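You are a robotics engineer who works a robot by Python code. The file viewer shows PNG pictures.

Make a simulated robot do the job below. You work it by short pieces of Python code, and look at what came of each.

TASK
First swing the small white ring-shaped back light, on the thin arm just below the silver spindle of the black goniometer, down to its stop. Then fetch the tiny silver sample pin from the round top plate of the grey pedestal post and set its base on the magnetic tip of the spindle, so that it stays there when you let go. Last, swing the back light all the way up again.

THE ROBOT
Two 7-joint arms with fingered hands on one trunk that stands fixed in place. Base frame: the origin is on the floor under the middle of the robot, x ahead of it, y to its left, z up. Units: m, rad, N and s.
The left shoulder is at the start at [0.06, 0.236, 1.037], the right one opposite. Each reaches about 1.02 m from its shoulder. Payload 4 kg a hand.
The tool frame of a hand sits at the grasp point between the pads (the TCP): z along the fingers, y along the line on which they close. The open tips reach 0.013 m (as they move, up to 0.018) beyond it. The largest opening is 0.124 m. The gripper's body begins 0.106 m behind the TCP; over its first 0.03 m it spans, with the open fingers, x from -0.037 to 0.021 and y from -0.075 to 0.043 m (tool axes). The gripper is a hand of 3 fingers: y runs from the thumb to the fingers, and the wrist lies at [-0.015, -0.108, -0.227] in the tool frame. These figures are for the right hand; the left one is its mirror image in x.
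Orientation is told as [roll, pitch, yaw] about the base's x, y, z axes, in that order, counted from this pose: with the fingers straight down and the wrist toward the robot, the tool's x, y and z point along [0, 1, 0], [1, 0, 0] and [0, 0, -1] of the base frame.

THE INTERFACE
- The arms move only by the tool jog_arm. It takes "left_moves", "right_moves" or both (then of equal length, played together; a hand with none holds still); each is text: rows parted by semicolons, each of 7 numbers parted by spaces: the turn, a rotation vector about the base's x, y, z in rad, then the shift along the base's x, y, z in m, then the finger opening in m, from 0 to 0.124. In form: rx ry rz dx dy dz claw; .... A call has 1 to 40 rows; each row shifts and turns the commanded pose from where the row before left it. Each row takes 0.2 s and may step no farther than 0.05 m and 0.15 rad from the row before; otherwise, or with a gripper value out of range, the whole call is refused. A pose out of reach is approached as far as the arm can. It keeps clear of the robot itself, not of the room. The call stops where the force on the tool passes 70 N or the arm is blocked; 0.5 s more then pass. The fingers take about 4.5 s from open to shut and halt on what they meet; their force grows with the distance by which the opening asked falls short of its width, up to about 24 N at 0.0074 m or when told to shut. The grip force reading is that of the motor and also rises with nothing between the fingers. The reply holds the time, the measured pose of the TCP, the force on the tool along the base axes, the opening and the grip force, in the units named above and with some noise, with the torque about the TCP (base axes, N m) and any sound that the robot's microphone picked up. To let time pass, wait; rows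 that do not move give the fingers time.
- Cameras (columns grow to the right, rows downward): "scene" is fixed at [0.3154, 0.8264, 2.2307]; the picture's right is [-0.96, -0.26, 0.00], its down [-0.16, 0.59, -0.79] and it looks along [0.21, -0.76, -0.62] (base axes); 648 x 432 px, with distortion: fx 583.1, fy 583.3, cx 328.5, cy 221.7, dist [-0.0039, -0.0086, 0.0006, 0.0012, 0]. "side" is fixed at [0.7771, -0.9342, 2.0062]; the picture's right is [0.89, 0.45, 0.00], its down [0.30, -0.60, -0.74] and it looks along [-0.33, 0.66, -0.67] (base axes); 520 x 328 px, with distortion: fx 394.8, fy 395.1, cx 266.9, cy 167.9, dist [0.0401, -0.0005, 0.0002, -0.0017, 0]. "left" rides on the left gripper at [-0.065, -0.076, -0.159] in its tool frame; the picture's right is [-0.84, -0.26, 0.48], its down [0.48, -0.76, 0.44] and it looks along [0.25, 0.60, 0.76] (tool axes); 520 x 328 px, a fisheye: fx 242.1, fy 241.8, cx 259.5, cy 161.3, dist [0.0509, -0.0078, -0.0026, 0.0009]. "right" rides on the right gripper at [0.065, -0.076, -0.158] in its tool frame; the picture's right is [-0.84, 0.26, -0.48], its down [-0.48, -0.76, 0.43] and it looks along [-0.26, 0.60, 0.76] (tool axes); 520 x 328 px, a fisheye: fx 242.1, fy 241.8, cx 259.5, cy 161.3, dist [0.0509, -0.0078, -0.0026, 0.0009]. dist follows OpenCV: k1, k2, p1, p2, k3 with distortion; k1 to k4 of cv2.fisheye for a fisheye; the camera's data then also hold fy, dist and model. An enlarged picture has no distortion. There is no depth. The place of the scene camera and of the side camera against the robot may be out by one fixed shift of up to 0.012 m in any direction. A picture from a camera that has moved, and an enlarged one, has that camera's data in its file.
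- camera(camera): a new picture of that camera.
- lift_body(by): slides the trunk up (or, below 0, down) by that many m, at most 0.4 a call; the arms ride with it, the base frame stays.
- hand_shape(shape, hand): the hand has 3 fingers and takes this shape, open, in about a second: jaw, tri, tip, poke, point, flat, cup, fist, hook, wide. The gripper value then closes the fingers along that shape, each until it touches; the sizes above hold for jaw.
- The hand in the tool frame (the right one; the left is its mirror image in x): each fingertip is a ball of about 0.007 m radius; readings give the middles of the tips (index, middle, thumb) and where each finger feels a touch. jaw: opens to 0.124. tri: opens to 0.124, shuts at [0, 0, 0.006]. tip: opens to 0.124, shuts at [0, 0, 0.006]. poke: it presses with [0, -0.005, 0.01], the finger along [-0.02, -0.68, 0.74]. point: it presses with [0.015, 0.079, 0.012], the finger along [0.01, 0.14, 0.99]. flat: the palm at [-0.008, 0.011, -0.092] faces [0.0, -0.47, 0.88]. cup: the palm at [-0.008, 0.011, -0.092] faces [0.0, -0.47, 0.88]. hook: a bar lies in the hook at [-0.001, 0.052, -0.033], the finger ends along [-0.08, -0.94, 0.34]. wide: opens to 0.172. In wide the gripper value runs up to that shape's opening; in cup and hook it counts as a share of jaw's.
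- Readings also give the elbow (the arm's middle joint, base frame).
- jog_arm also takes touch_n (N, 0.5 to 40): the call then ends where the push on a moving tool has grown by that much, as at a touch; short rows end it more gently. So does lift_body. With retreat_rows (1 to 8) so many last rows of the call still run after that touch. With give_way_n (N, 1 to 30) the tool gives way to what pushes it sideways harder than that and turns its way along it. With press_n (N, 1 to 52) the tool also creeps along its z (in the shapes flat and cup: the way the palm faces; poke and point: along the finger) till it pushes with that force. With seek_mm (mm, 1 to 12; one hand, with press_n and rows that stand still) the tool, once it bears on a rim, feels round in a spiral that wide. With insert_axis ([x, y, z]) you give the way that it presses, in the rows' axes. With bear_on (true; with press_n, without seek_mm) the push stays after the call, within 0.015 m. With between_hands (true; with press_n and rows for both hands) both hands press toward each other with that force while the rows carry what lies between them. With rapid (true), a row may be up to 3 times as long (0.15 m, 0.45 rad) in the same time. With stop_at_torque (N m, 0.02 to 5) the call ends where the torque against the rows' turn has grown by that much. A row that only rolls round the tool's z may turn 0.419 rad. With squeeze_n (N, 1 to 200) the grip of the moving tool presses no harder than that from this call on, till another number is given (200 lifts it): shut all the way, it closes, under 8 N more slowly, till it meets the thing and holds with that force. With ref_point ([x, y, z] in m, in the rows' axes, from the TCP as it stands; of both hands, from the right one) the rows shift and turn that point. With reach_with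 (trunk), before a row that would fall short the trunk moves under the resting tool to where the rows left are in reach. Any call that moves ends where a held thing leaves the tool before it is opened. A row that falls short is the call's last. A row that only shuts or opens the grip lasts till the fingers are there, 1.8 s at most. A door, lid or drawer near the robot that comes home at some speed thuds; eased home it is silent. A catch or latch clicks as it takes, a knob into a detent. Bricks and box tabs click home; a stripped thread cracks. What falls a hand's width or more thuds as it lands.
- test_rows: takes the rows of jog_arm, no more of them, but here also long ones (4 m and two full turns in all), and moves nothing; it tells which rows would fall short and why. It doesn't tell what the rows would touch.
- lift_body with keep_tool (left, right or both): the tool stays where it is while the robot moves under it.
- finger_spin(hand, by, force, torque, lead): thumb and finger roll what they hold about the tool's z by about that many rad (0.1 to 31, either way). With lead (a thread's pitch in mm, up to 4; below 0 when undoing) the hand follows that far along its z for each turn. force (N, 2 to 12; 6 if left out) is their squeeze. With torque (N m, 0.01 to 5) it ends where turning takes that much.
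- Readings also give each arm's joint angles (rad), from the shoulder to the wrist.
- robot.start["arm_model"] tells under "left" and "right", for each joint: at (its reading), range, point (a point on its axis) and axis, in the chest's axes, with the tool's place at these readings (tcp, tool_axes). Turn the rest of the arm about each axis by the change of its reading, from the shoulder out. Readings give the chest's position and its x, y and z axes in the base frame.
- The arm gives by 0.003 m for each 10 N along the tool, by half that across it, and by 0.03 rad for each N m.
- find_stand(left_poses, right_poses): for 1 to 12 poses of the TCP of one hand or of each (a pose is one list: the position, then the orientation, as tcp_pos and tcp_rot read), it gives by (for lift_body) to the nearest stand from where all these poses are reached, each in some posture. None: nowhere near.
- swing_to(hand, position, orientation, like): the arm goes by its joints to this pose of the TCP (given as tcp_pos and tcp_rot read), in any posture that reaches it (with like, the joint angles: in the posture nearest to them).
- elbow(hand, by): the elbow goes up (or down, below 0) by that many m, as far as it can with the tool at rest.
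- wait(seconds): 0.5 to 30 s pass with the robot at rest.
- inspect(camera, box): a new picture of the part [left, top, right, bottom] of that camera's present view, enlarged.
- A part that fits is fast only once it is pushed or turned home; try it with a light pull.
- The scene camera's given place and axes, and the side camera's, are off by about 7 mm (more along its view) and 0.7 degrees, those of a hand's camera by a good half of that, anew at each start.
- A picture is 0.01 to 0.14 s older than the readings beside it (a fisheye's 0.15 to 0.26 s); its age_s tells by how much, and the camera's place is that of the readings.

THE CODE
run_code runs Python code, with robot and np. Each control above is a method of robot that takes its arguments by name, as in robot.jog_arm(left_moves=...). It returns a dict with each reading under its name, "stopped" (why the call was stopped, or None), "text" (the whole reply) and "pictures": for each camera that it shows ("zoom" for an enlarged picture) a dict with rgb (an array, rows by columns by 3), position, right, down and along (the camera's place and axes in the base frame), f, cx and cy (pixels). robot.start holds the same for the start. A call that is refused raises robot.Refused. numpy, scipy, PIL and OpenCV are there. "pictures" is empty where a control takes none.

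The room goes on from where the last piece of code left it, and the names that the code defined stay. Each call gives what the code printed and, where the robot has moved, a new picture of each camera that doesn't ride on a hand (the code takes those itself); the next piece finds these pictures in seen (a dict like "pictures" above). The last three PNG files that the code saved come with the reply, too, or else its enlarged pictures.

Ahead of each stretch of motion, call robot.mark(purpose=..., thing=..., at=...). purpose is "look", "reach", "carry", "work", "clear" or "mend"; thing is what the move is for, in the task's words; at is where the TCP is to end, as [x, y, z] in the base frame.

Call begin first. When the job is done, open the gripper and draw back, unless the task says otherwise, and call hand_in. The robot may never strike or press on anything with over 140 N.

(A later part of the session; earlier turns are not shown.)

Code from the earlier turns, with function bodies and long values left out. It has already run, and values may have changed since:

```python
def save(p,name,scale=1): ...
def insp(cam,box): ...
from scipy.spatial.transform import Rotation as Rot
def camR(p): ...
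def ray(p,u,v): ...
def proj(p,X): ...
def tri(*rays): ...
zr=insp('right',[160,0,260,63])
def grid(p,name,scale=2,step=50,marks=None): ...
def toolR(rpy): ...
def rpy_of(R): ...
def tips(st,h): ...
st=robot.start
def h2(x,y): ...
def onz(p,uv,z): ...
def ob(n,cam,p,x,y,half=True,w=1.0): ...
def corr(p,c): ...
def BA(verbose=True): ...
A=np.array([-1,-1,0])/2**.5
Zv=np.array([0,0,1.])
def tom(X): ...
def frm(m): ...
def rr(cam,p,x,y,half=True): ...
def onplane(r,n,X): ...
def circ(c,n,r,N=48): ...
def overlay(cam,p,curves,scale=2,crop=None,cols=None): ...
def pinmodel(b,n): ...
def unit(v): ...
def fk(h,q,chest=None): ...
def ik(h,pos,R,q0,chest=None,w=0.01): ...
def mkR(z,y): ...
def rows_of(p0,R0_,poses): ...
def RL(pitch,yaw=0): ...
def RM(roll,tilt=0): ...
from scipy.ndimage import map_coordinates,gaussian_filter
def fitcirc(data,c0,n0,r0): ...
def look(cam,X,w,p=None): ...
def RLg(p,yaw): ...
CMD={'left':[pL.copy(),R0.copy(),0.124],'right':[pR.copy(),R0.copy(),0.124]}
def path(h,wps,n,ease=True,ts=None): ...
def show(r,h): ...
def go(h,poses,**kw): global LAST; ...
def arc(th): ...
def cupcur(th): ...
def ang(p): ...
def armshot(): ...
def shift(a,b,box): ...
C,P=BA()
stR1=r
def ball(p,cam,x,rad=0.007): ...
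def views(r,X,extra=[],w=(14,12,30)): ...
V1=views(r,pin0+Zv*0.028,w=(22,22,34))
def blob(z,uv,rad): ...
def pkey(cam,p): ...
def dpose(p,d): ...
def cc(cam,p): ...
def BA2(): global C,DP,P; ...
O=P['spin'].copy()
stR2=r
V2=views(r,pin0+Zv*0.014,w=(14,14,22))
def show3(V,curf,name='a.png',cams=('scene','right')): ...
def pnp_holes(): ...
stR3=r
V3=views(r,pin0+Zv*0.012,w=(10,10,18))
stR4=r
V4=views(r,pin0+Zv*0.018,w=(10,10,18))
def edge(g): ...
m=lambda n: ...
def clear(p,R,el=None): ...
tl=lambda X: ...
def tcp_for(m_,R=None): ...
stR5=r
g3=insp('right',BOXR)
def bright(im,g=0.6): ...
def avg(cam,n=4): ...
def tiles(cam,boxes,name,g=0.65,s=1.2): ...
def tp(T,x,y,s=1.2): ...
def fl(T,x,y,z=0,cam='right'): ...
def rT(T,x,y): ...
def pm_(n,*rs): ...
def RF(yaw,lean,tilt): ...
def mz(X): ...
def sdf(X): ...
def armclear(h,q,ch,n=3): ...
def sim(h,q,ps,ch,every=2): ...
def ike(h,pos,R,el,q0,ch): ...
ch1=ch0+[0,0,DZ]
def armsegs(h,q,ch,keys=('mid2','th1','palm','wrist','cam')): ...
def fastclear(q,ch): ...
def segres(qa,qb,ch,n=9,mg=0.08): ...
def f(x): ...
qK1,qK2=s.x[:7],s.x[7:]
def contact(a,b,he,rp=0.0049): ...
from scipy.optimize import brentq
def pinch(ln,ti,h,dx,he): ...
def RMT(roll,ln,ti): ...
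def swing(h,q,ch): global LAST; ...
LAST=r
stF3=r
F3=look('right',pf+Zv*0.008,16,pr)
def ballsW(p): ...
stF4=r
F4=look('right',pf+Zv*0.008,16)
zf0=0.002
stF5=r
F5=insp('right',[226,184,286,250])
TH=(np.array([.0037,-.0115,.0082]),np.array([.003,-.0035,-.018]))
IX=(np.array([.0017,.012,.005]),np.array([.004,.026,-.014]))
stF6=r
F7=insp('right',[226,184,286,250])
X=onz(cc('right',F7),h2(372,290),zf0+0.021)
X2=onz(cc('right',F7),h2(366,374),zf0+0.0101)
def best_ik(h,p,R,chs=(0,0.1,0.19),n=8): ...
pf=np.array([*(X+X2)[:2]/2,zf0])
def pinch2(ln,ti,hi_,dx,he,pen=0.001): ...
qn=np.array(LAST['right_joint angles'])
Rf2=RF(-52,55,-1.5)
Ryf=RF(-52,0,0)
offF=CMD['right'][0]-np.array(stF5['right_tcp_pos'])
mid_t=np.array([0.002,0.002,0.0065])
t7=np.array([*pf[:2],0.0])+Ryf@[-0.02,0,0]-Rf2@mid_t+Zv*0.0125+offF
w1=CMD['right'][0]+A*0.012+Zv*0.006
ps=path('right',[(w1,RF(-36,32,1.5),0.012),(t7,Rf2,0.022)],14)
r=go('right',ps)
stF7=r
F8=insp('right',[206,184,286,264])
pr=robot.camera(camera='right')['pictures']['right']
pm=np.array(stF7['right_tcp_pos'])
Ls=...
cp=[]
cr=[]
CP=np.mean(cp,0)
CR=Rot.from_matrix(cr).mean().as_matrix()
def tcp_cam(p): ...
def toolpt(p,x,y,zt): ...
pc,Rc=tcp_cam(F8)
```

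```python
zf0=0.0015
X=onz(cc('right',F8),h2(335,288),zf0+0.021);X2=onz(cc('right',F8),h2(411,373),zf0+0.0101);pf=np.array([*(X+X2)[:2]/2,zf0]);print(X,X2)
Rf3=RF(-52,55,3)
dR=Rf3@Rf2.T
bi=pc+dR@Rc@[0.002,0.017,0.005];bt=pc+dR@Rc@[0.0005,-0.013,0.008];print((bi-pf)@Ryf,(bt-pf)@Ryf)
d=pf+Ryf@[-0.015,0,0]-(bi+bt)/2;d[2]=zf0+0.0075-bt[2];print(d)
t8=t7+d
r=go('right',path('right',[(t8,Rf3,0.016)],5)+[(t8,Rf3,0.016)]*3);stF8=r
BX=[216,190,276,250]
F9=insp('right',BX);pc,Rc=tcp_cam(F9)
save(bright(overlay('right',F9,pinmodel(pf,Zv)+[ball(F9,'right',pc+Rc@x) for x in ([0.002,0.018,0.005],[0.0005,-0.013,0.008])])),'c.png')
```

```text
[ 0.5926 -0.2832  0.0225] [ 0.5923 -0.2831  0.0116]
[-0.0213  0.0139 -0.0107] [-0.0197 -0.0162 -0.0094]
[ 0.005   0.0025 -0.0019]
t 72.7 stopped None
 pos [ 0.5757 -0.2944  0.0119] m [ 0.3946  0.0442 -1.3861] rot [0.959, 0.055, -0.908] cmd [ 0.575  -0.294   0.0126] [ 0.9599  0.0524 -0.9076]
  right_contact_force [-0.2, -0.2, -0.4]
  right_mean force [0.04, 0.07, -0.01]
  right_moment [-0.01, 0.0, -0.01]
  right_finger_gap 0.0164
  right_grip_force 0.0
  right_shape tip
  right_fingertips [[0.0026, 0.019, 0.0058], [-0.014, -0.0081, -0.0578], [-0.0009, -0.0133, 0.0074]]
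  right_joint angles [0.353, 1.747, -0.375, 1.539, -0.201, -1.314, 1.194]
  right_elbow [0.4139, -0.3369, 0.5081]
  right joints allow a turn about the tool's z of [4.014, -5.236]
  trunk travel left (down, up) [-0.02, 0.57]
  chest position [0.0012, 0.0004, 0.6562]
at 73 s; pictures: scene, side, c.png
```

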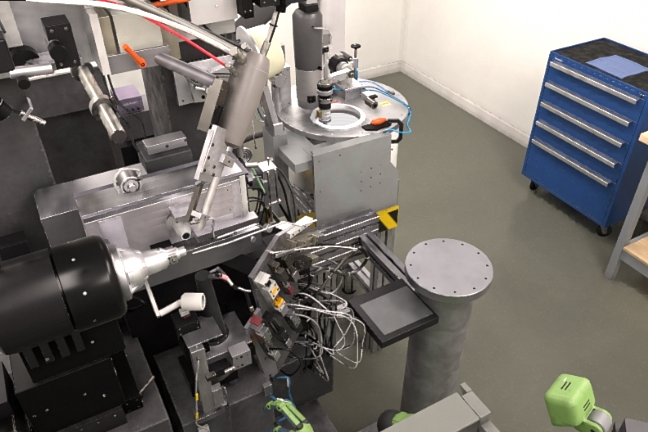

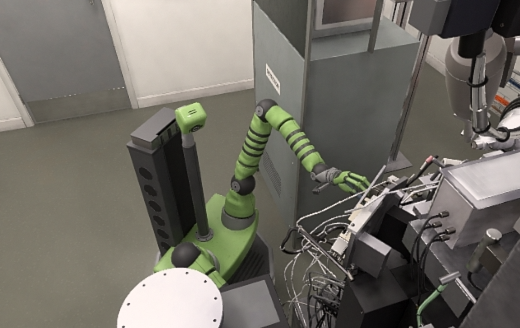

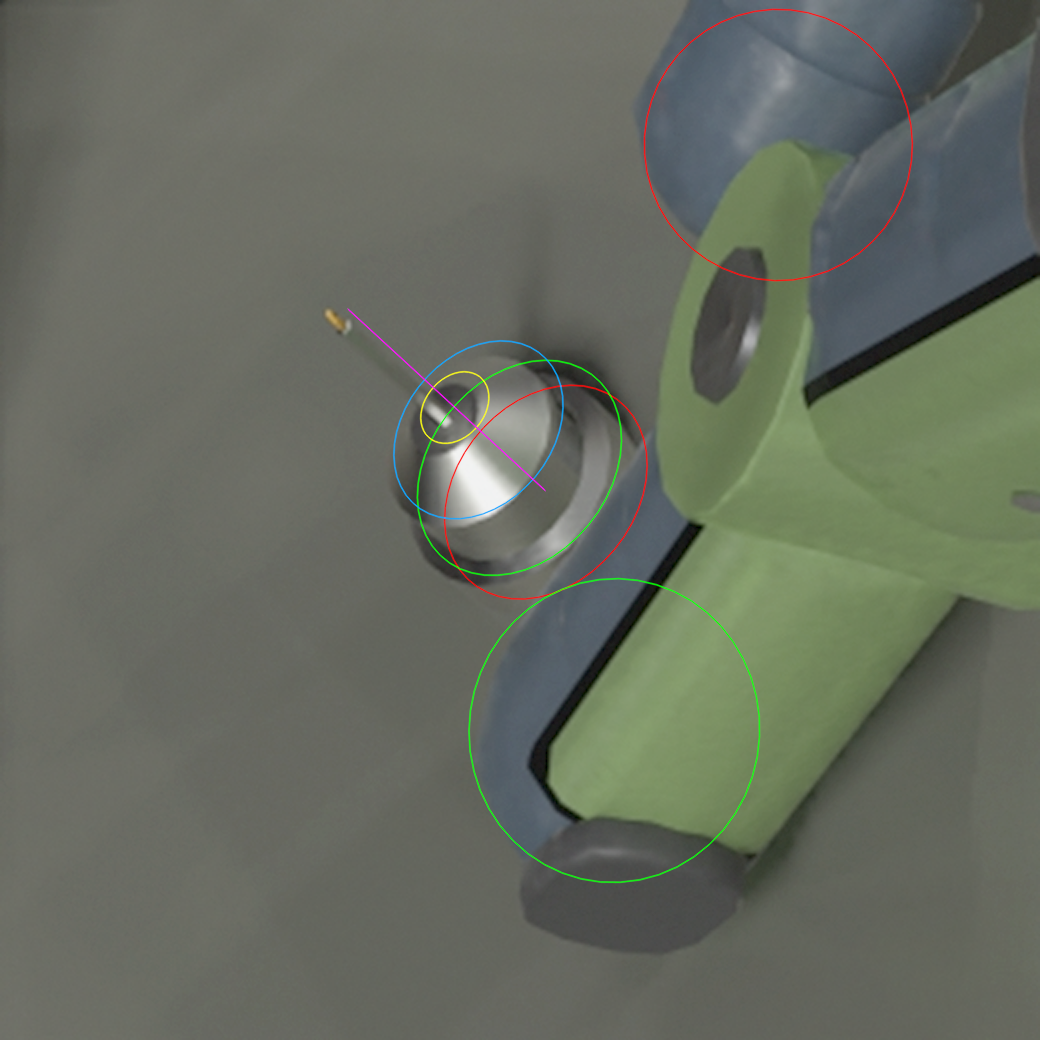

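```python
print(toolpt(F9,771,116,0.005),toolpt(F9,620,757,0.008))
t9=t8-Zv*0.002
r=go('right',[(t8-Zv*0.001,Rf3,0.016)]+[(t9,Rf3,0.016)]*4);stF9=r
F10=insp('right',BX);pc,Rc=tcp_cam(F10);print(pc)
save(bright(overlay('right',F10,pinmodel(pf,Zv)+[ball(F10,'right',pc+Rc@x) for x in ([0.0022,0.0194,0.005],[0.0005,-0.0143,0.008])])),'c.png')
```

```text
[0.0028 0.0193 0.005 ] [-0.0002 -0.0142  0.008 ]
t 74.3 stopped None
 pos [ 0.5755 -0.295   0.0112] m [ 0.3952  0.044  -1.3868] rot [0.957, 0.057, -0.906] cmd [ 0.575  -0.294   0.0106] [ 0.9599  0.0524 -0.9076]
  right_contact_force [0.0, -0.4, 0.7]
  right_mean force [0.08, -0.32, 1.25]
  right_moment [0.02, 0.03, 0.02]
  right_finger_gap 0.0186
  right_grip_force 0.1
  right_shape tip
  right_fingertips [[0.0041, 0.0191, 0.0064], [-0.0144, -0.0076, -0.0582], [0.0001, -0.0157, 0.0084]]
  right_touch [None, None, [-0.0069, -0.0161, 0.0112]]
  right_joint angles [0.354, 1.751, -0.375, 1.534, -0.202, -1.311, 1.196]
  right_elbow [0.4164, -0.3379, 0.5041]
  right joints allow a turn about the tool's z of [4.014, -5.236]
  trunk travel left (down, up) [-0.02, 0.57]
  chest position [0.0012, 0.0004, 0.6562]
[ 0.575  -0.2937  0.012 ]
at 74 s; pictures: scene, side, c.png
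```

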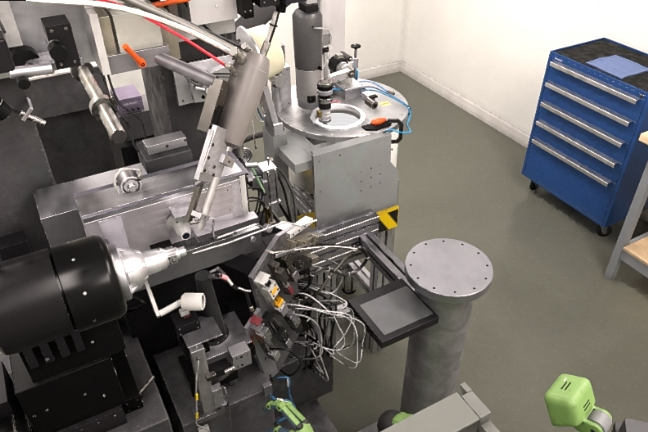

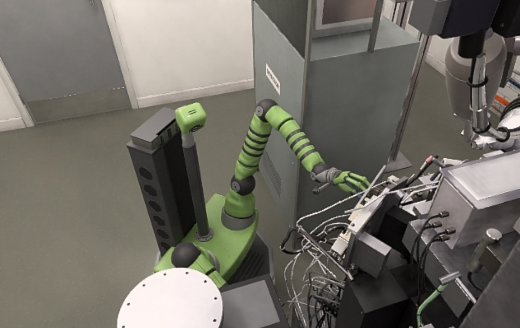

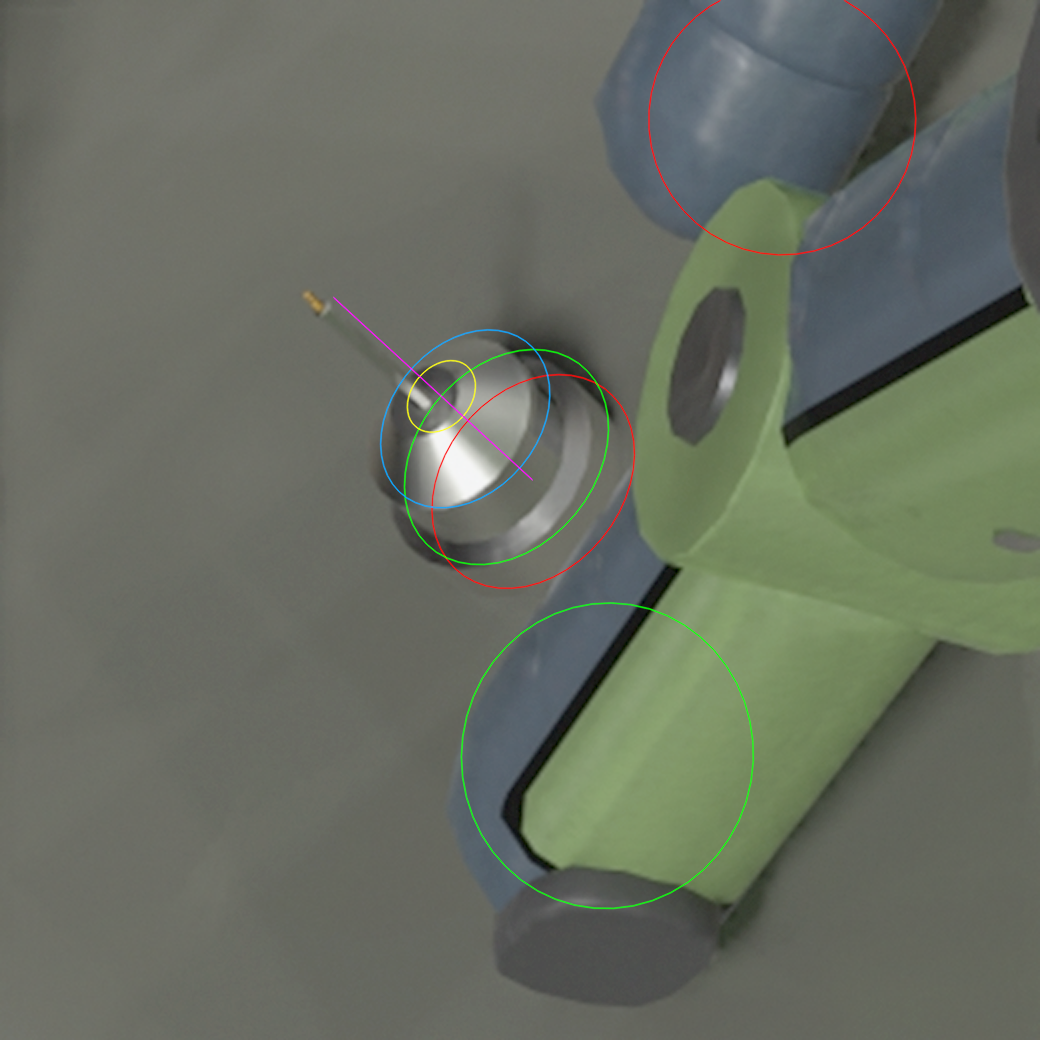

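```python
ims=[insp('right',[236,130,346,240])['rgb']]
for i in range(3):
    r=robot.wait(seconds=0.5);LAST=r
    print(r['right_fingertips'],r.get('right_touch'),r['right_mean force'],r['right_grip_force'])
    ims.append(insp('right',[236,130,346,240])['rgb'])
save(bright(np.vstack([np.hstack(ims[:2]),np.hstack(ims[2:])])),'a.png',1.25)
```

```text
[[0.0041, 0.0191, 0.0064], [-0.0157, -0.0096, -0.058], [0.0009, -0.0165, 0.0081]] [None, None, [-0.0069, -0.0168, 0.012]] [0.08, -0.37, 0.53] 0.0
[[0.0058, 0.0187, 0.0058], [-0.0157, -0.0096, -0.058], [0.0009, -0.0165, 0.0081]] [None, None, [-0.0065, -0.0162, 0.0123]] [-0.28, 0.63, 0.52] 0.1
[[0.0058, 0.0187, 0.0058], [-0.0157, -0.0096, -0.058], [-0.0001, -0.0161, 0.0082]] [None, None, [-0.0056, -0.0155, 0.0124]] [-0.05, 0.08, -0.05] 0.1
at 76 s; pictures: scene, side, a.png
```

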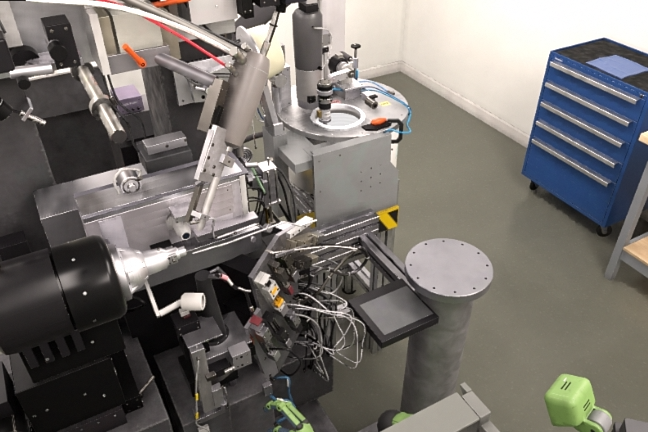

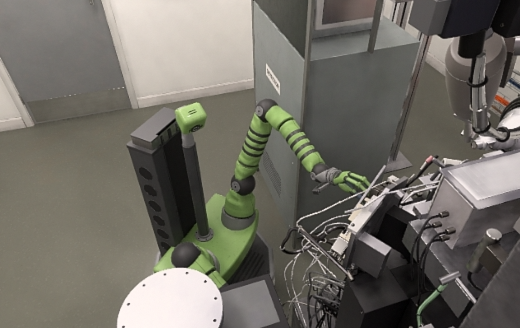

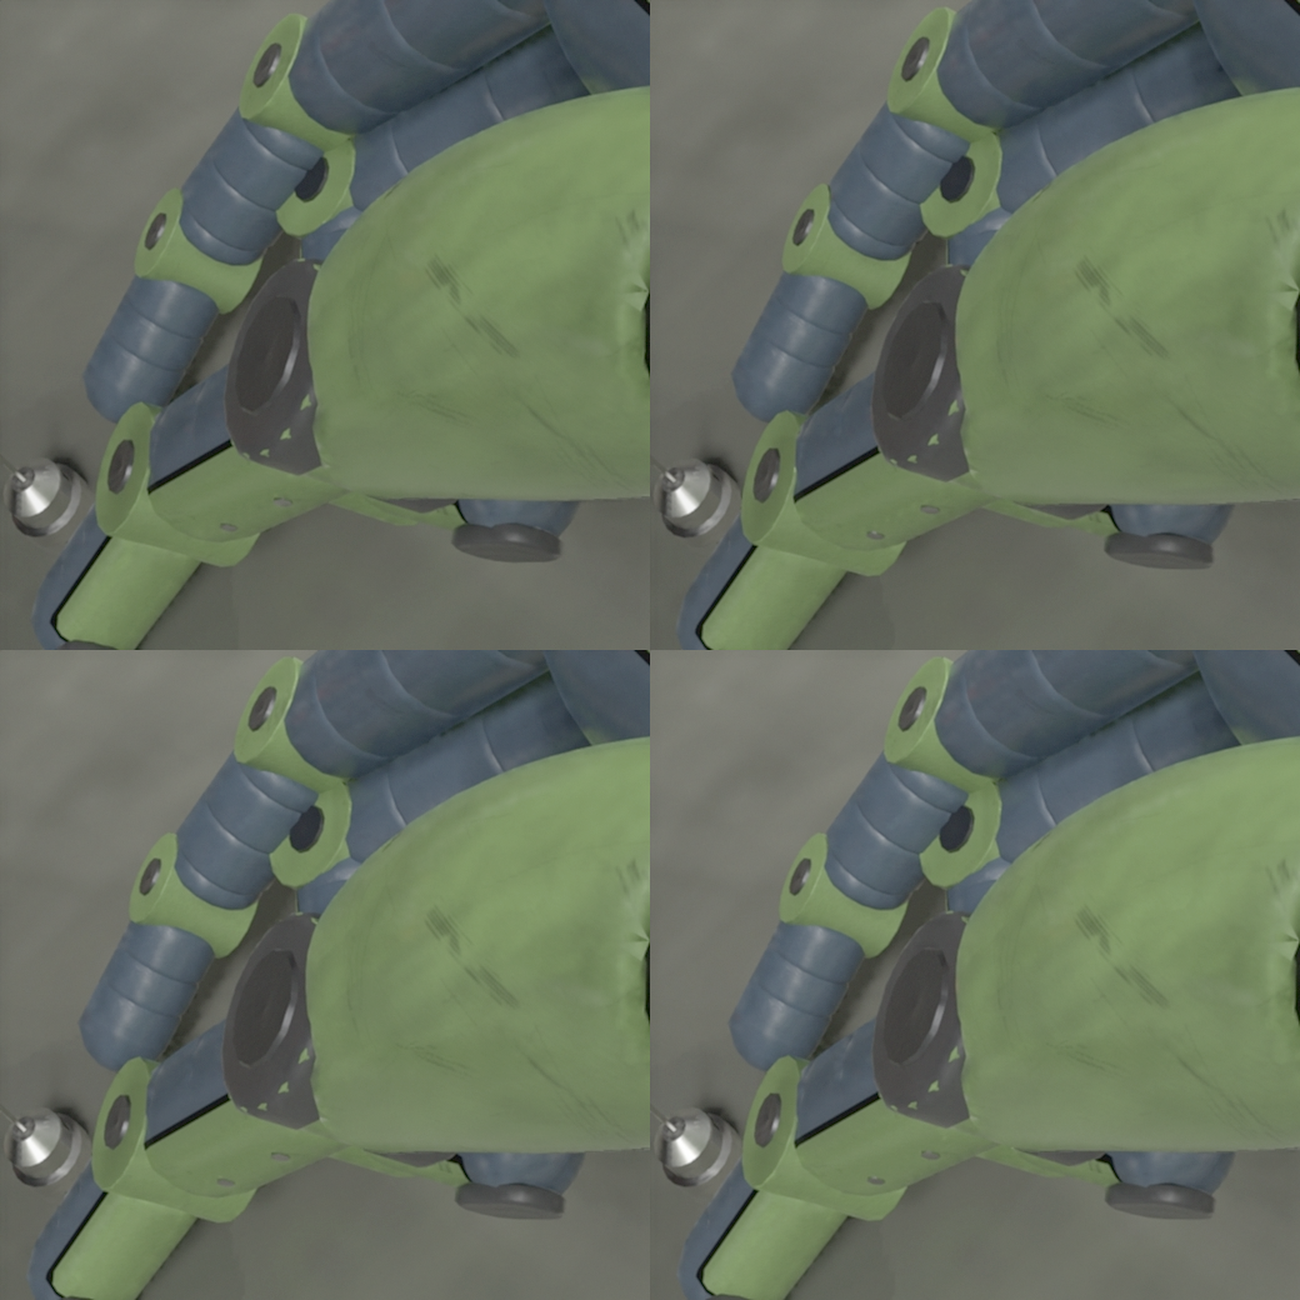

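```python
F11=insp('right',BX);pc,Rc=tcp_cam(F11)
TH=(np.array([.0006,-.0108,.008]),np.array([.0006,-.0032,-.018]));IX=(np.array([.0053,.0118,.0055]),np.array([.007,.026,-.014]))
for ti in (7,9,11):
    for he in (0.0075,0.01): print(ti,he,[pinch2(45,ti,0.0088,dx,he)[0] for dx in (-.003,-.002,-.001,0,.001,.002)],pinch2(45,ti,0.0088,0.0,he)[1:])
save(bright(overlay('right',F11,pinmodel(pf,Zv)+[ball(F11,'right',pc+Rc@x) for x in ([0.0053,0.0197,0.0055],[0.0006,-0.0175,0.008])])),'c.png')
```

```text
7 0.0075 [[19, 23], [15, 20], [13, 17], [13, 14], [16, 13], [19, 13]] (6.0, 6.5, [-0.1, -0.7])
7 0.01 [[21, 21], [17, 17], [15, 15], [11, 12], [6, 9], [4, 6]] (6.1, 6.6, [-0.5, -0.6])
9 0.0075 [[19, 23], [17, 19], [16, 16], [18, 14], [20, 13], [24, 14]] (5.5, 7.3, [0.0, -0.8])
9 0.01 [[20, 20], [18, 18], [14, 15], [9, 11], [6, 8], [8, 6]] (5.7, 7.4, [-0.5, -0.6])
11 0.0075 [[20, 22], [18, 19], [19, 16], [21, 14], [24, 14], [28, 15]] (5.0, 8.1, [0.2, -0.8])
11 0.01 [[21, 21], [17, 18], [13, 14], [10, 10], [10, 7], [13, 5]] (5.3, 8.2, [-0.5, -0.6])
at 76 s; pictures: c.png
```

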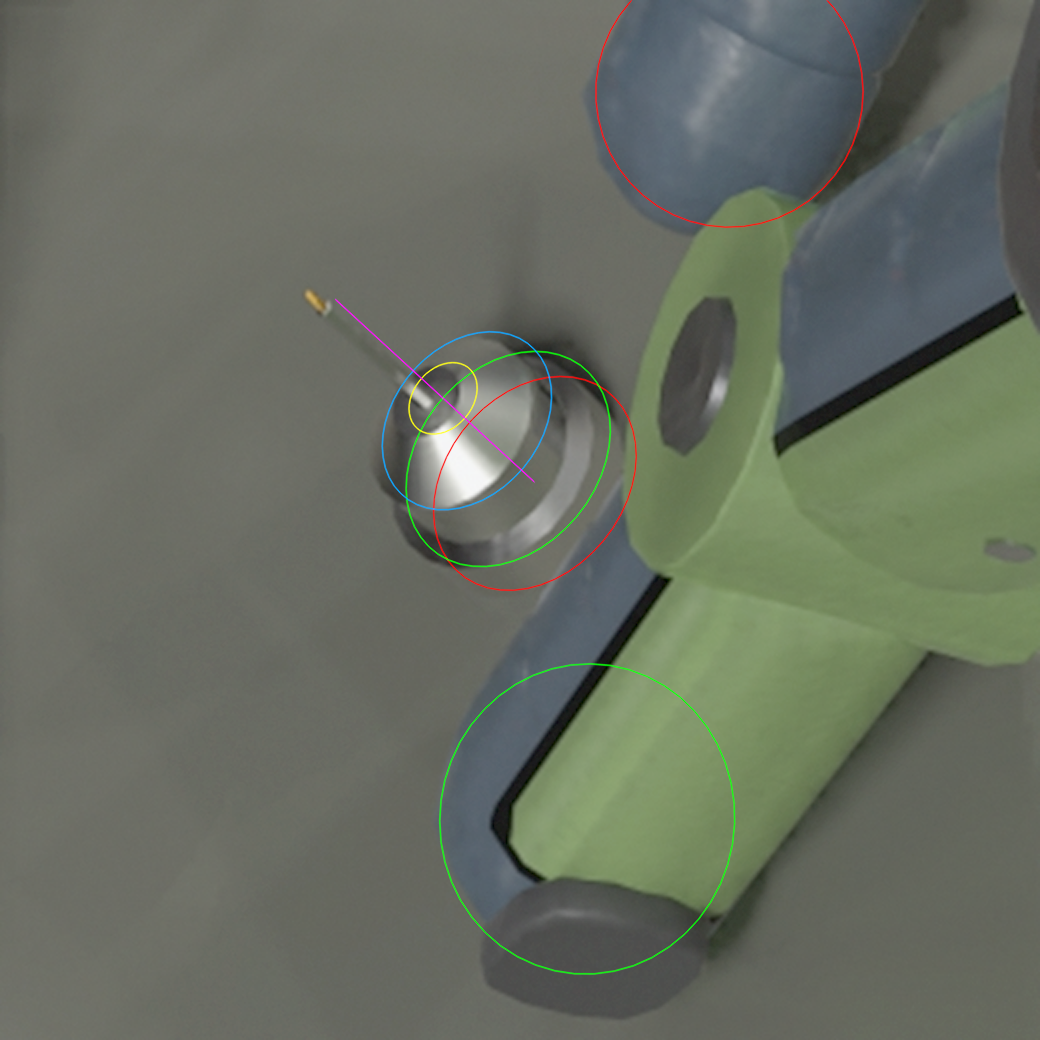

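```python
bt=pc+Rc@[0.0004,-0.0172,0.008];zf0=bt[2]-0.0069;print('floor',zf0)
X=onz(cc('right',F11),h2(315,301),zf0+0.021);X2=onz(cc('right',F11),h2(426,401),zf0+0.0101);pf=np.array([*(X+X2)[:2]/2,zf0]);print(X,X2)
Rf4=RF(-52,45,9);Rn=Rf4@Rf3.T@Rc
bi=pc+Rn@IX[0];bt=pc+Rn@TH[0]
d=pf+Ryf@[0.0003,0,0]-(bi+bt)/2;d[2]=zf0+0.0080-bt[2];print(d@Ryf,(bi+d-pf)@Ryf,(bt+d-pf)@Ryf)
t10=t9+d
r=go('right',path('right',[(t9+d*0.3+Zv*0.0015,RF(-52,49,6.5),0.016),(t10,Rf4,0.016)],10)+[(t10,Rf4,0.016)]*3);stF10=r
F12=insp('right',BX);pc,Rc=tcp_cam(F12)
save(bright(overlay('right',F12,pinmodel(pf,Zv)+[ball(F12,'right',pc+Rc@x) for x in ([0.0053,0.0197,0.0055],[0.0006,-0.0175,0.008])])),'c.png')
```

```text
floor 0.00181823653750794
[ 0.593  -0.2823  0.0228] [ 0.5927 -0.2824  0.0119]
[ 0.0144  0.0019 -0.0012] [ 0.0011  0.0116 -0.0094] [-0.0005 -0.0116 -0.008 ]
t 79.0 stopped None
 pos [ 0.5875 -0.2862  0.0118] m [ 0.3805  0.0417 -1.3862] rot [0.785, 0.157, -0.912] cmd [ 0.5875 -0.2866  0.0119] [ 0.7854  0.1571 -0.9076]
  right_contact_force [1.2, -0.7, 1.0]
  right_mean force [0.21, -0.43, 1.23]
  right_moment [-0.03, -0.05, -0.01]
  right_finger_gap 0.0191
  right_grip_force 0.0
  right_shape tip
  right_fingertips [[0.004, 0.0176, 0.0057], [-0.0173, -0.0096, -0.0589], [-0.0001, -0.0161, 0.0082]]
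  right_touch [[-0.0003, 0.0175, 0.0137], None, None]
  right_joint angles [0.258, 1.662, -0.38, 1.588, -0.147, -1.058, 1.183]
  right_elbow [0.4338, -0.3166, 0.5499]
  right joints allow a turn about the tool's z of [3.665, -5.411]
  trunk travel left (down, up) [-0.02, 0.57]
  chest position [0.0028, -0.0008, 0.6563]
at 79 s; pictures: scene, side, c.png
```

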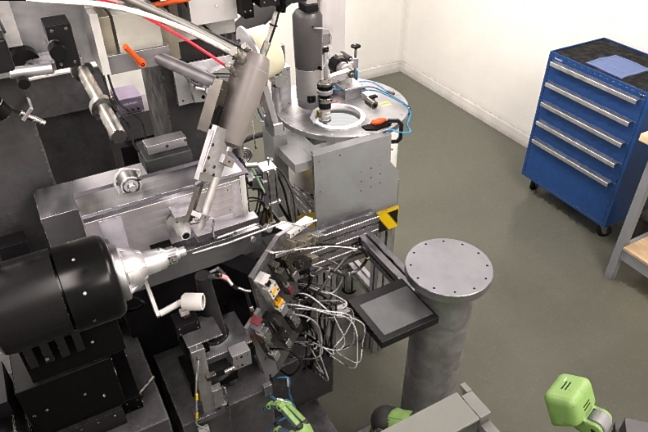

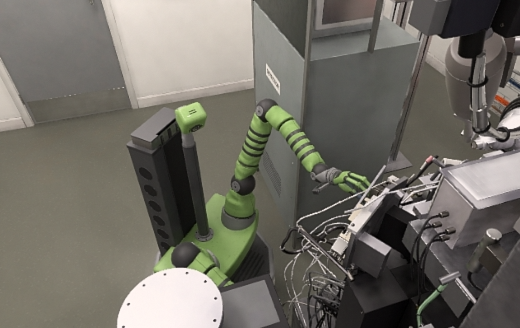

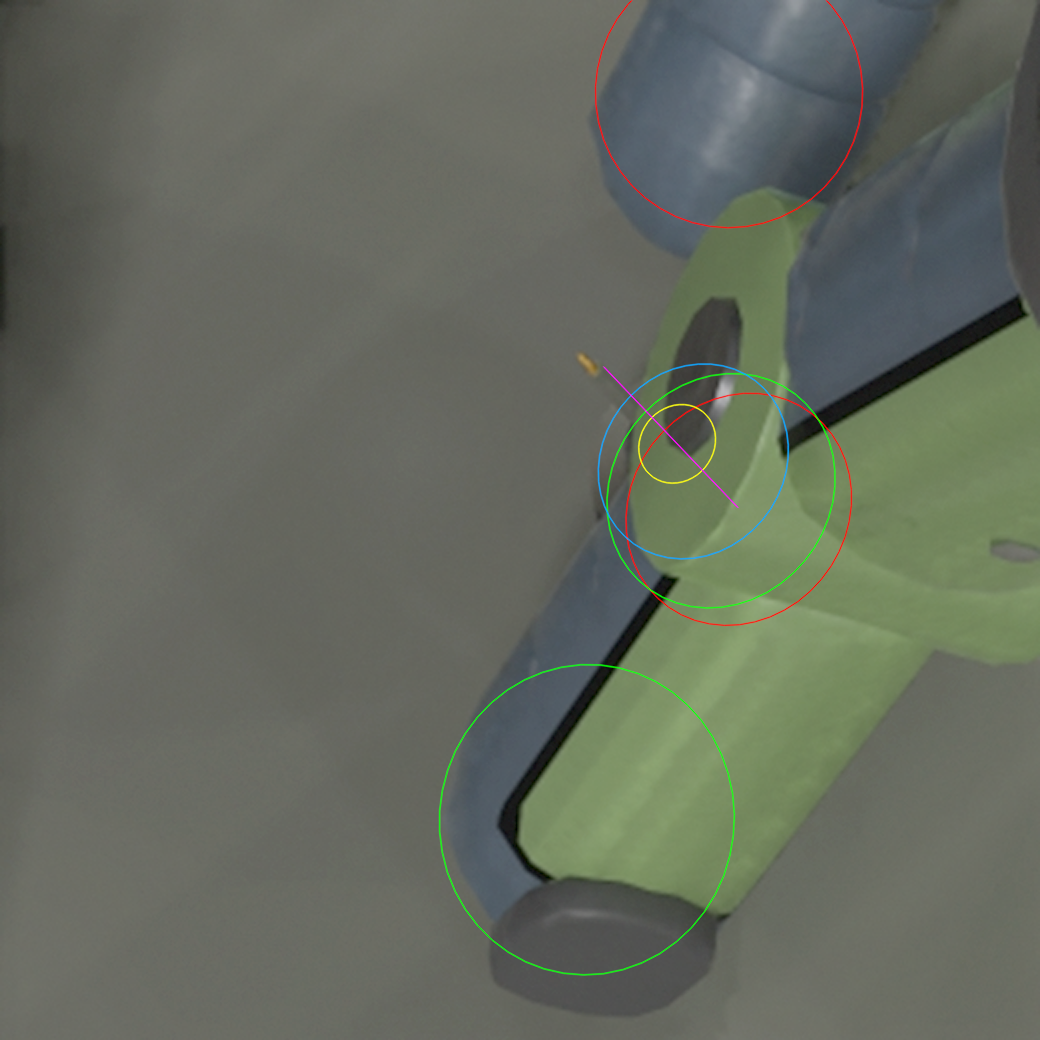

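```python
X=onz(cc('right',F12),h2(588,364),zf0+0.021);pf=np.array([X[0]-0.0002,X[1],zf0])
ti_=toolpt(F12,723,125,0.0055);tt_=toolpt(F12,594,819,0.008);print(ti_,tt_)
bi=pc+Rc@ti_;bt=pc+Rc@tt_;print((bi-pf)@Ryf,(bt-pf)@Ryf)
d=pf+Ryf@[0.0004,0,0]-(bi+bt)/2;d[2]=0;print(d@Ryf)
t11=t10+d
r=go('right',[(t11,Rf4,0.016)]*2+[(t11,Rf4,0.0)]*4,squeeze_n=3);stF11=r
F13=insp('right',BX);pc,Rc=tcp_cam(F13)
save(bright(overlay('right',F13,pinmodel(pf,Zv))),'c.png')
```

```text
[0.0051 0.0178 0.0055] [ 0.0002 -0.0174  0.008 ]
[ 0.0013  0.0175 -0.0085] [-0.0002 -0.0181 -0.0089]
[-0.0001  0.0003  0.    ]
t 81.6 stopped None
 pos [ 0.5898 -0.2854  0.013 ] m [ 0.3783  0.0406 -1.385 ] rot [0.788, 0.156, -0.91] cmd [ 0.5876 -0.2869  0.0119] [ 0.7854  0.1571 -0.9076]
  right_contact_force [1.2, 0.6, 4.3]
  right_mean force [0.38, 0.0, 1.21]
  right_moment [-0.03, -0.07, 0.01]
  right_finger_gap 0.0085
  right_grip_force 2.6
  right_shape tip
  right_fingertips [[0.0023, 0.0145, 0.0055], [-0.0101, -0.0079, -0.064], [-0.0002, -0.0054, 0.0067]]
  right_touch [[-0.0017, 0.0125, 0.0089], None, [-0.0001, 0.0012, 0.0051]]
  right_joint angles [0.258, 1.662, -0.38, 1.587, -0.147, -1.059, 1.183]
  right_elbow [0.4373, -0.3192, 0.5486]
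  right joints allow a turn about the tool's z of [3.665, -5.411]
  trunk travel left (down, up) [-0.02, 0.57]
  chest position [0.0027, -0.0007, 0.6563]
at 82 s; pictures: scene, side, c.png
```

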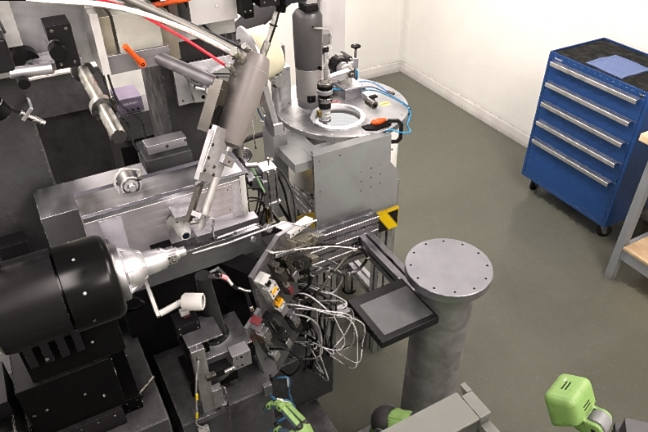

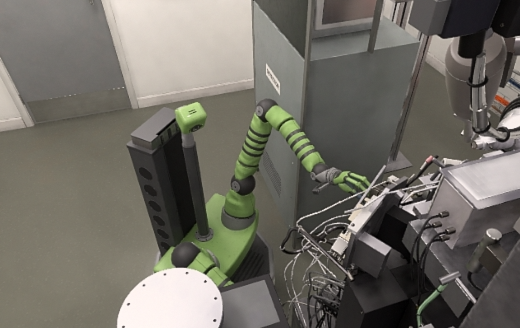

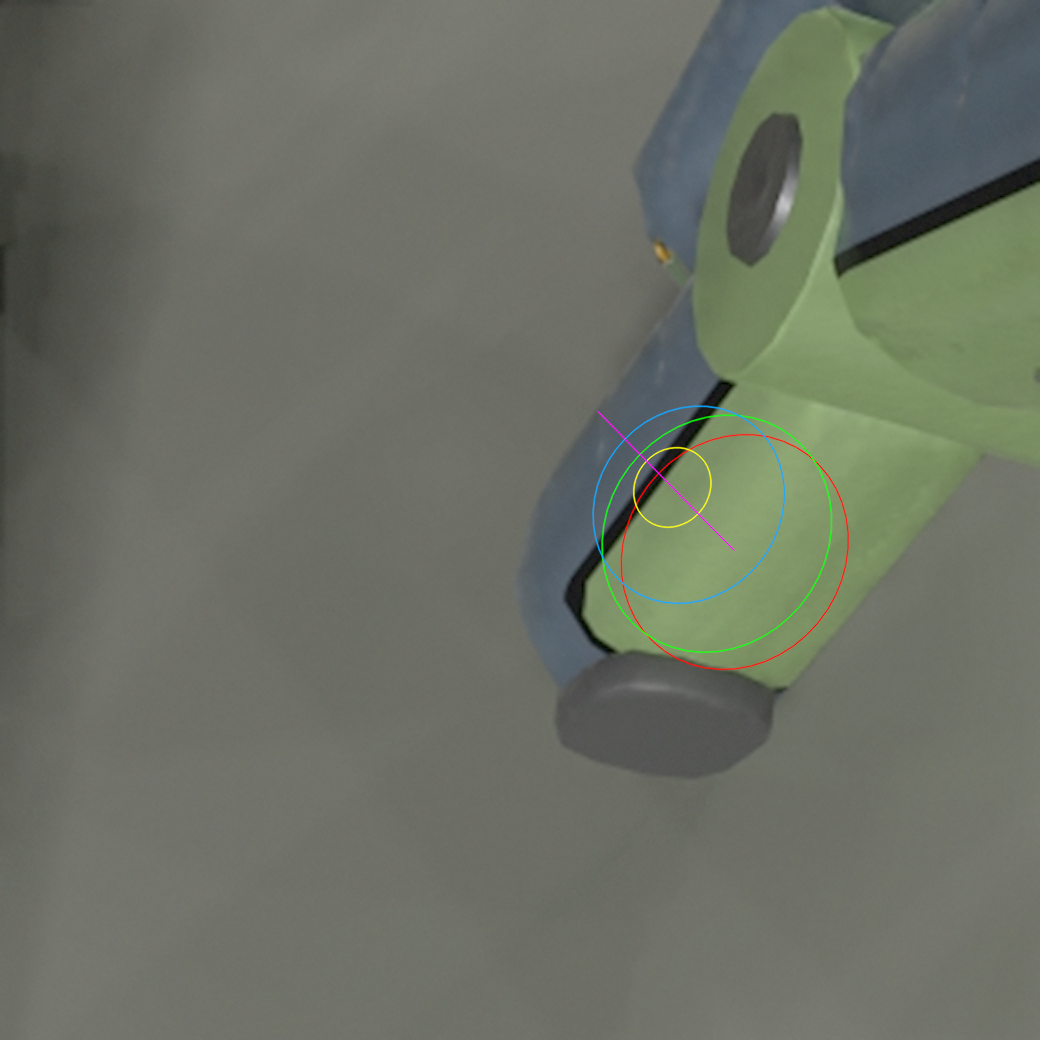

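```python
r=go('right',[(t11+Zv*h,Rf4,0.0) for h in (0.001,0.002,0.0035,0.005,0.006)]);stF12=r
F14=insp('right',BX)
ims=[F13['rgb'],F14['rgb']]
if not r['stopped'] and r['right_finger_gap']>0.005:
    t12=t11+Zv*0.008+A*0.06
    r=go('right',path('right',[(t12,Rf4,0.0)],12));F15=insp('right',BX);ims.append(F15['rgb'])
save(bright(np.hstack([i[:420,200:] for i in ims])),'c.png',1.5)
```

```text
t 83.1 stopped None
 pos [ 0.5882 -0.2859  0.0172] m [ 0.3798  0.0414 -1.3808] rot [0.786, 0.157, -0.91] cmd [ 0.5876 -0.2869  0.0179] [ 0.7854  0.1571 -0.9076]
  right_contact_force [-0.1, 0.0, -0.3]
  right_moment [-0.01, 0.02, 0.02]
  right_finger_gap 0.0085
  right_grip_force 2.6
  right_shape tip
  right_fingertips [[0.0009, 0.015, 0.0049], [-0.0101, -0.0079, -0.064], [-0.0002, -0.0054, 0.0067]]
  right_touch [[0.0007, 0.0103, 0.0047], None, [-0.0007, 0.0018, 0.0042]]
  right_joint angles [0.253, 1.646, -0.379, 1.607, -0.147, -1.059, 1.182]
  right_elbow [0.4364, -0.3188, 0.5538]
  right joints allow a turn about the tool's z of [3.665, -5.411]
  trunk travel left (down, up) [-0.02, 0.57]
  chest position [0.0028, -0.0008, 0.6563]
t 85.8 stopped None
 pos [ 0.5456 -0.3296  0.0191] m [ 0.4408  0.0406 -1.3789] rot [0.786, 0.157, -0.91] cmd [ 0.5452 -0.3293  0.0199] [ 0.7854  0.1571 -0.9076]
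  right_contact_force [0.6, 0.2, 0.1]
  right_moment [0.01, 0.02, -0.02]
  right_finger_gap 0.0085
  right_grip_force 3.0
  right_shape tip
  right_fingertips [[0.0009, 0.015, 0.0049], [-0.0101, -0.0079, -0.064], [-0.0002, -0.0054, 0.0067]]
  right_touch [[0.0004, 0.01, 0.0051], None, [-0.0007, 0.0017, 0.0048]]
  right_joint angles [0.339, 1.627, -0.429, 1.669, -0.246, -1.141, 1.206]
  right_elbow [0.4249, -0.3511, 0.5486]
  right joints allow a turn about the tool's z of [3.84, -5.411]
  trunk travel left (down, up) [-0.02, 0.57]
  chest position [0.0027, -0.0009, 0.6563]
at 86 s; pictures: scene, side, c.png
```

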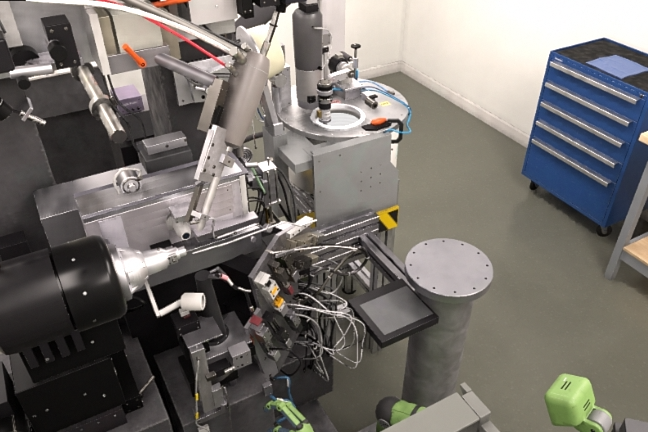

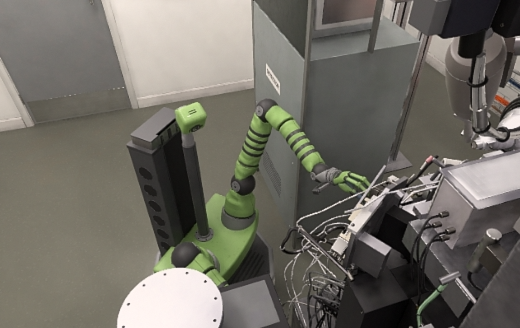

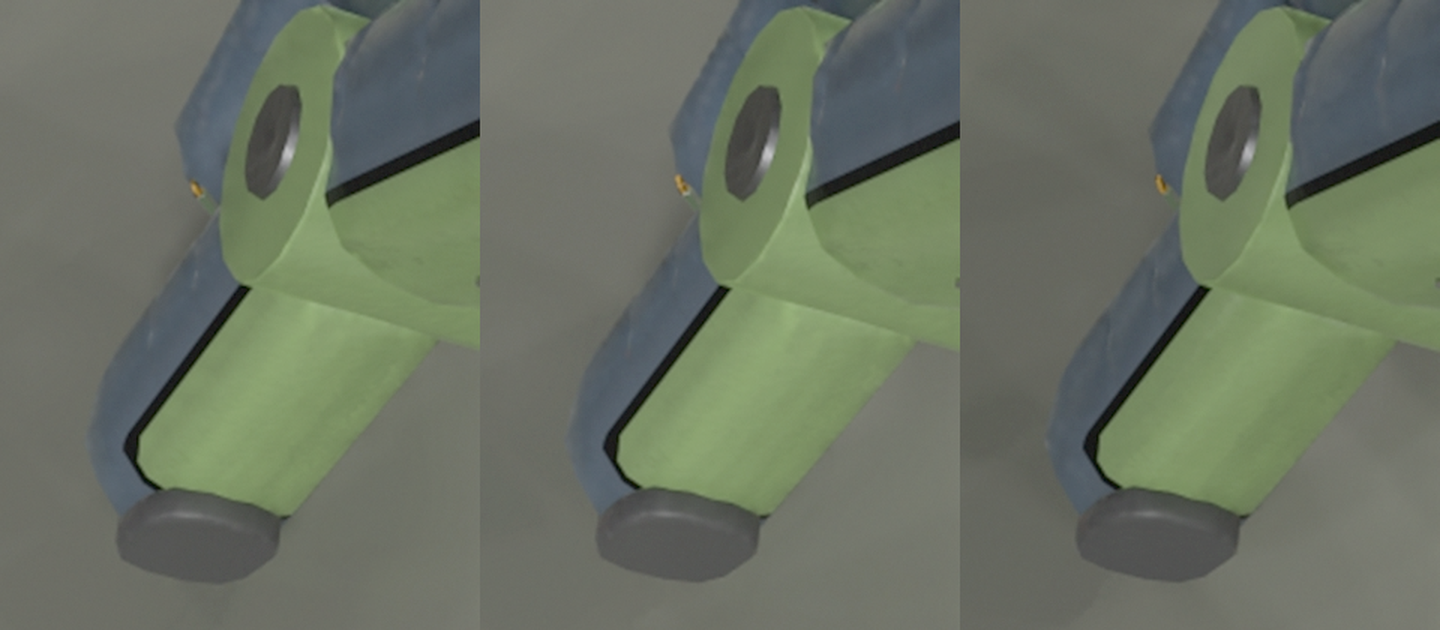

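```python
def needle(p=None):
    p=p or insp('right',[246,196,262,212]);im=p['rgb'].astype(float)
    s=im[...,0]-0.55*im[...,1]-0.55*im[...,2];s[im[...,0]<im[...,1]*1.12]=0;s=np.clip(s,0,None)
    s[:150]=0;s[370:]=0;s[:,:150]=0;s[:,370:]=0
    g=gaussian_filter(s,2);y,x=np.unravel_index(g.argmax(),g.shape);w=s[y-9:y+10,x-9:x+10];yy,xx=np.mgrid[y-9:y+10,x-9:x+10]
    return np.array([(w*xx).sum(),(w*yy).sum()])/max(w.sum(),1e-6),round(float(g.max()),1),p
n0=needle();print(n0[:2])
qn=np.array(LAST['right_joint angles'])
p2,R2,_=fk('right',qK2,ch1);pA,RA,_=fk('right',(qK1+qK2)/2,ch1);p1,R1,_=fk('right',qK1,ch1)
wu=[(np.array([0.455,-0.275,0.055]),RF(-50,32,10),0),(np.array([0.40,-0.17,0.13]),RF(-42,12,14),0),(np.array([0.40,-0.08,0.22]),RF(-32,8,18),0),(pA,RA,0),(p1,R1,0)]
print(p2,pA,p1)
psU=path('right',wu,40);qU=sim('right',qn,psU,ch1)
```

```text
(array([264.8044, 266.2642]), 29.5)
[ 0.3852 -0.1376  0.1927] [0.4356 0.0322 0.342 ] [0.4328 0.1106 0.563 ]
1 [ 0.541 -0.327  0.021] [ 0.33  1.63 -0.43  1.69 -0.24 -1.15  1.2 ] 0.0 [ 0.43 -0.35  0.55] [(0.073, 'fore', 'ped'), (0.078, 'th1', 'granite')]
3 [ 0.528 -0.321  0.025] [ 0.31  1.62 -0.43  1.74 -0.22 -1.16  1.17] 0.0 [ 0.43 -0.35  0.56] [(0.079, 'fore', 'ped'), (0.083, 'th1', 'granite')]
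5 [ 0.507 -0.31   0.032] [ 0.28  1.6  -0.44  1.82 -0.19 -1.17  1.13] 0.0 [ 0.44 -0.34  0.57] [(0.09, 'th1', 'granite'), (0.091, 'fore', 'ped')]
7 [ 0.481 -0.295  0.043] [ 0.22  1.58 -0.43  1.92 -0.14 -1.19  1.09] 0.0 [ 0.44 -0.32  0.58] [(0.077, 'fore', 'base'), (0.088, 'wrist', 'base')]
9 [ 0.452 -0.273  0.056] [ 0.15  1.56 -0.42  2.03 -0.06 -1.19  1.03] 0.0 [ 0.45 -0.3   0.6 ] [(0.049, 'fore', 'base'), (0.059, 'wrist', 'base')]
11 [ 0.427 -0.242  0.076] [ 0.03  1.53 -0.4   2.14  0.03 -1.14  0.95] 0.0 [ 0.46 -0.26  0.63] [(0.026, 'fore', 'base'), (0.037, 'wrist', 'base')]
13 [ 0.409 -0.204  0.102] [-0.12  1.47 -0.37  2.23  0.16 -1.02  0.87] 0.0 [ 0.46 -0.21  0.67] [(0.027, 'fore', 'base'), (0.033, 'wrist', 'base')]
15 [ 0.399 -0.162  0.137] [-0.3   1.39 -0.34  2.3   0.31 -0.85  0.78] 0.0 [ 0.44 -0.15  0.73] [(0.041, 'wrist', 'base'), (0.043, 'flange', 'base')]
17 [ 0.396 -0.118  0.181] [-0.45  1.28 -0.32  2.35  0.38 -0.71  0.71] 0.0 [ 0.42 -0.11  0.79] [(0.062, 'flange', 'base'), (0.062, 'idx2', 'granite')]
19 [ 0.401 -0.073  0.227] [-0.59  1.16 -0.33  2.35  0.43 -0.53  0.64] 0.0 [ 0.38 -0.09  0.84] [(0.063, 'th1', 'base'), (0.069, 'mid3', 'granite')]
21 [ 0.414 -0.03   0.269] [-0.54  1.03 -0.26  2.35  0.35 -0.44  0.65] 0.0 [ 0.38 -0.13  0.88] [(0.07, 'th1', 'base'), (0.078, 'palm', 'granite')]
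23 [0.428 0.009 0.311] [-0.46  0.92 -0.16  2.32  0.28 -0.34  0.66] 0.0 [ 0.37 -0.17  0.9 ] [(0.084, 'fore', 'granite'), (0.087, 'palm', 'granite')]
25 [0.438 0.04  0.355] [-0.39  0.83 -0.06  2.3   0.22 -0.25  0.66] 0.0 [ 0.36 -0.21  0.92] [(0.077, 'fore', 'granite'), (0.088, 'wrist', 'granite')]
27 [0.441 0.063 0.401] [-0.38  0.75 -0.    2.28  0.18 -0.17  0.65] 0.0 [ 0.34 -0.22  0.94] [(0.083, 'fore', 'granite'), (0.091, 'wrist', 'granite')]
29 [0.441 0.079 0.445] [-0.35  0.66  0.07  2.27  0.15 -0.09  0.63] 0.0 [ 0.32 -0.24  0.96] [(0.095, 'upper', 'tray'), (0.098, 'fore', 'granite')]
31 [0.439 0.091 0.485] [-0.31  0.6   0.15  2.26  0.13 -0.02  0.62] 0.0 [ 0.3  -0.26  0.97] [(0.096, 'upper', 'tray'), (0.101, 'fore', 'tray')]
33 [0.437 0.1   0.518] [-0.26  0.54  0.23  2.24  0.12  0.05  0.6 ] 0.0 [ 0.29 -0.28  0.98] [(0.096, 'upper', 'tray'), (0.1, 'fore', 'tray')]
35 [0.435 0.106 0.543] [-0.22  0.51  0.29  2.23  0.12  0.09  0.58] 0.0 [ 0.28 -0.29  0.99] [(0.096, 'upper', 'tray'), (0.1, 'fore', 'tray')]
37 [0.433 0.109 0.558] [-0.2   0.49  0.33  2.22  0.12  0.12  0.57] 0.0 [ 0.28 -0.3   0.99] [(0.096, 'upper', 'tray'), (0.097, 'upper', 'plate')]
39 [0.433 0.111 0.563] [-0.19  0.49  0.34  2.22  0.13  0.13  0.57] 0.0 [ 0.27 -0.3   0.99] [(0.096, 'upper', 'plate'), (0.096, 'upper', 'tray')]
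at 86 s; pictures: 332_zoom.png
```

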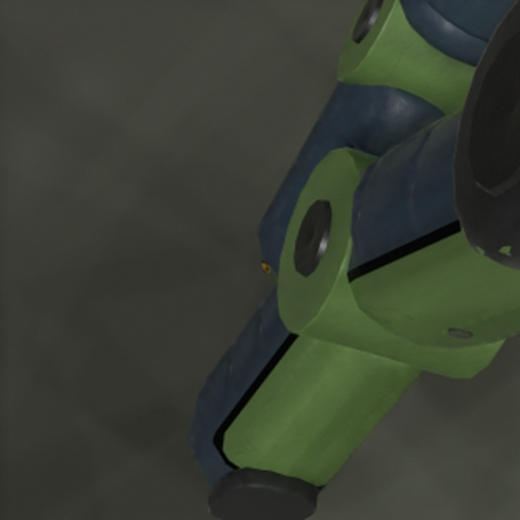

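```python
robot.mark(purpose='mend',thing='sample pin',at=(O+A*0.011).tolist())
wu=[(np.array([0.47,-0.285,0.04]),RF(-50,26,10),0),(np.array([0.415,-0.19,0.09]),RF(-44,10,12),0)]
psU=path('right',wu,18);qU=sim('right',qn,psU,ch1,3)
r=go('right',psU);n1=needle();print(n1[:2])
```

```text
2 [ 0.533 -0.324  0.022] [ 0.31  1.62 -0.44  1.72 -0.22 -1.14  1.17] 0.0 [ 0.43 -0.35  0.56] [(0.078, 'fore', 'ped'), (0.082, 'th1', 'granite')]
5 [ 0.501 -0.307  0.029] [ 0.22  1.59 -0.45  1.85 -0.13 -1.1   1.09] 0.0 [ 0.45 -0.32  0.58] [(0.094, 'th1', 'granite'), (0.095, 'upper', 'granite')]
8 [ 0.463 -0.278  0.044] [ 0.07  1.56 -0.45  1.99  0.02 -1.03  0.99] 0.0 [ 0.46 -0.27  0.61] [(0.059, 'upper', 'granite'), (0.064, 'fore', 'granite')]
11 [ 0.436 -0.237  0.065] [-0.09  1.54 -0.42  2.09  0.16 -0.96  0.9 ] 0.0 [ 0.46 -0.21  0.64] [(0.034, 'fore', 'granite'), (0.036, 'fore', 'base')]
14 [ 0.42  -0.203  0.083] [-0.22  1.51 -0.4   2.15  0.28 -0.87  0.84] 0.0 [ 0.45 -0.16  0.67] [(0.027, 'fore', 'base'), (0.03, 'fore', 'granite')]
17 [ 0.415 -0.19   0.09 ] [-0.28  1.5  -0.39  2.17  0.33 -0.83  0.81] 0.0 [ 0.45 -0.14  0.68] [(0.028, 'fore', 'base'), (0.034, 'wrist', 'base')]
t 89.7 stopped None
 pos [ 0.4169 -0.1905  0.0907] m [ 0.4334  0.23   -1.3073] rot [0.175, 0.211, -0.765] cmd [ 0.415 -0.19   0.09 ] [ 0.1745  0.2094 -0.7679]
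  right_contact_force [-0.9, -0.1, -0.4]
  right_moment [0.0, -0.01, 0.01]
  right_finger_gap 0.0085
  right_grip_force 3.2
  right_shape tip
  right_fingertips [[0.0009, 0.015, 0.0049], [-0.0101, -0.0079, -0.064], [-0.0002, -0.0054, 0.0067]]
  right_touch [[0.0003, 0.0097, 0.0048], None, [-0.0003, 0.0016, 0.0047]]
  right_joint angles [-0.279, 1.499, -0.393, 2.168, 0.323, -0.829, 0.813]
  right_elbow [0.4492, -0.1432, 0.6815]
  right joints allow a turn about the tool's z of [5.411, -5.76]
  trunk travel left (down, up) [-0.02, 0.57]
  chest position [0.0027, -0.0005, 0.6558]
(array([264.3687, 265.4795]), 28.2)
at 90 s; pictures: scene, side, 334_zoom.png
```

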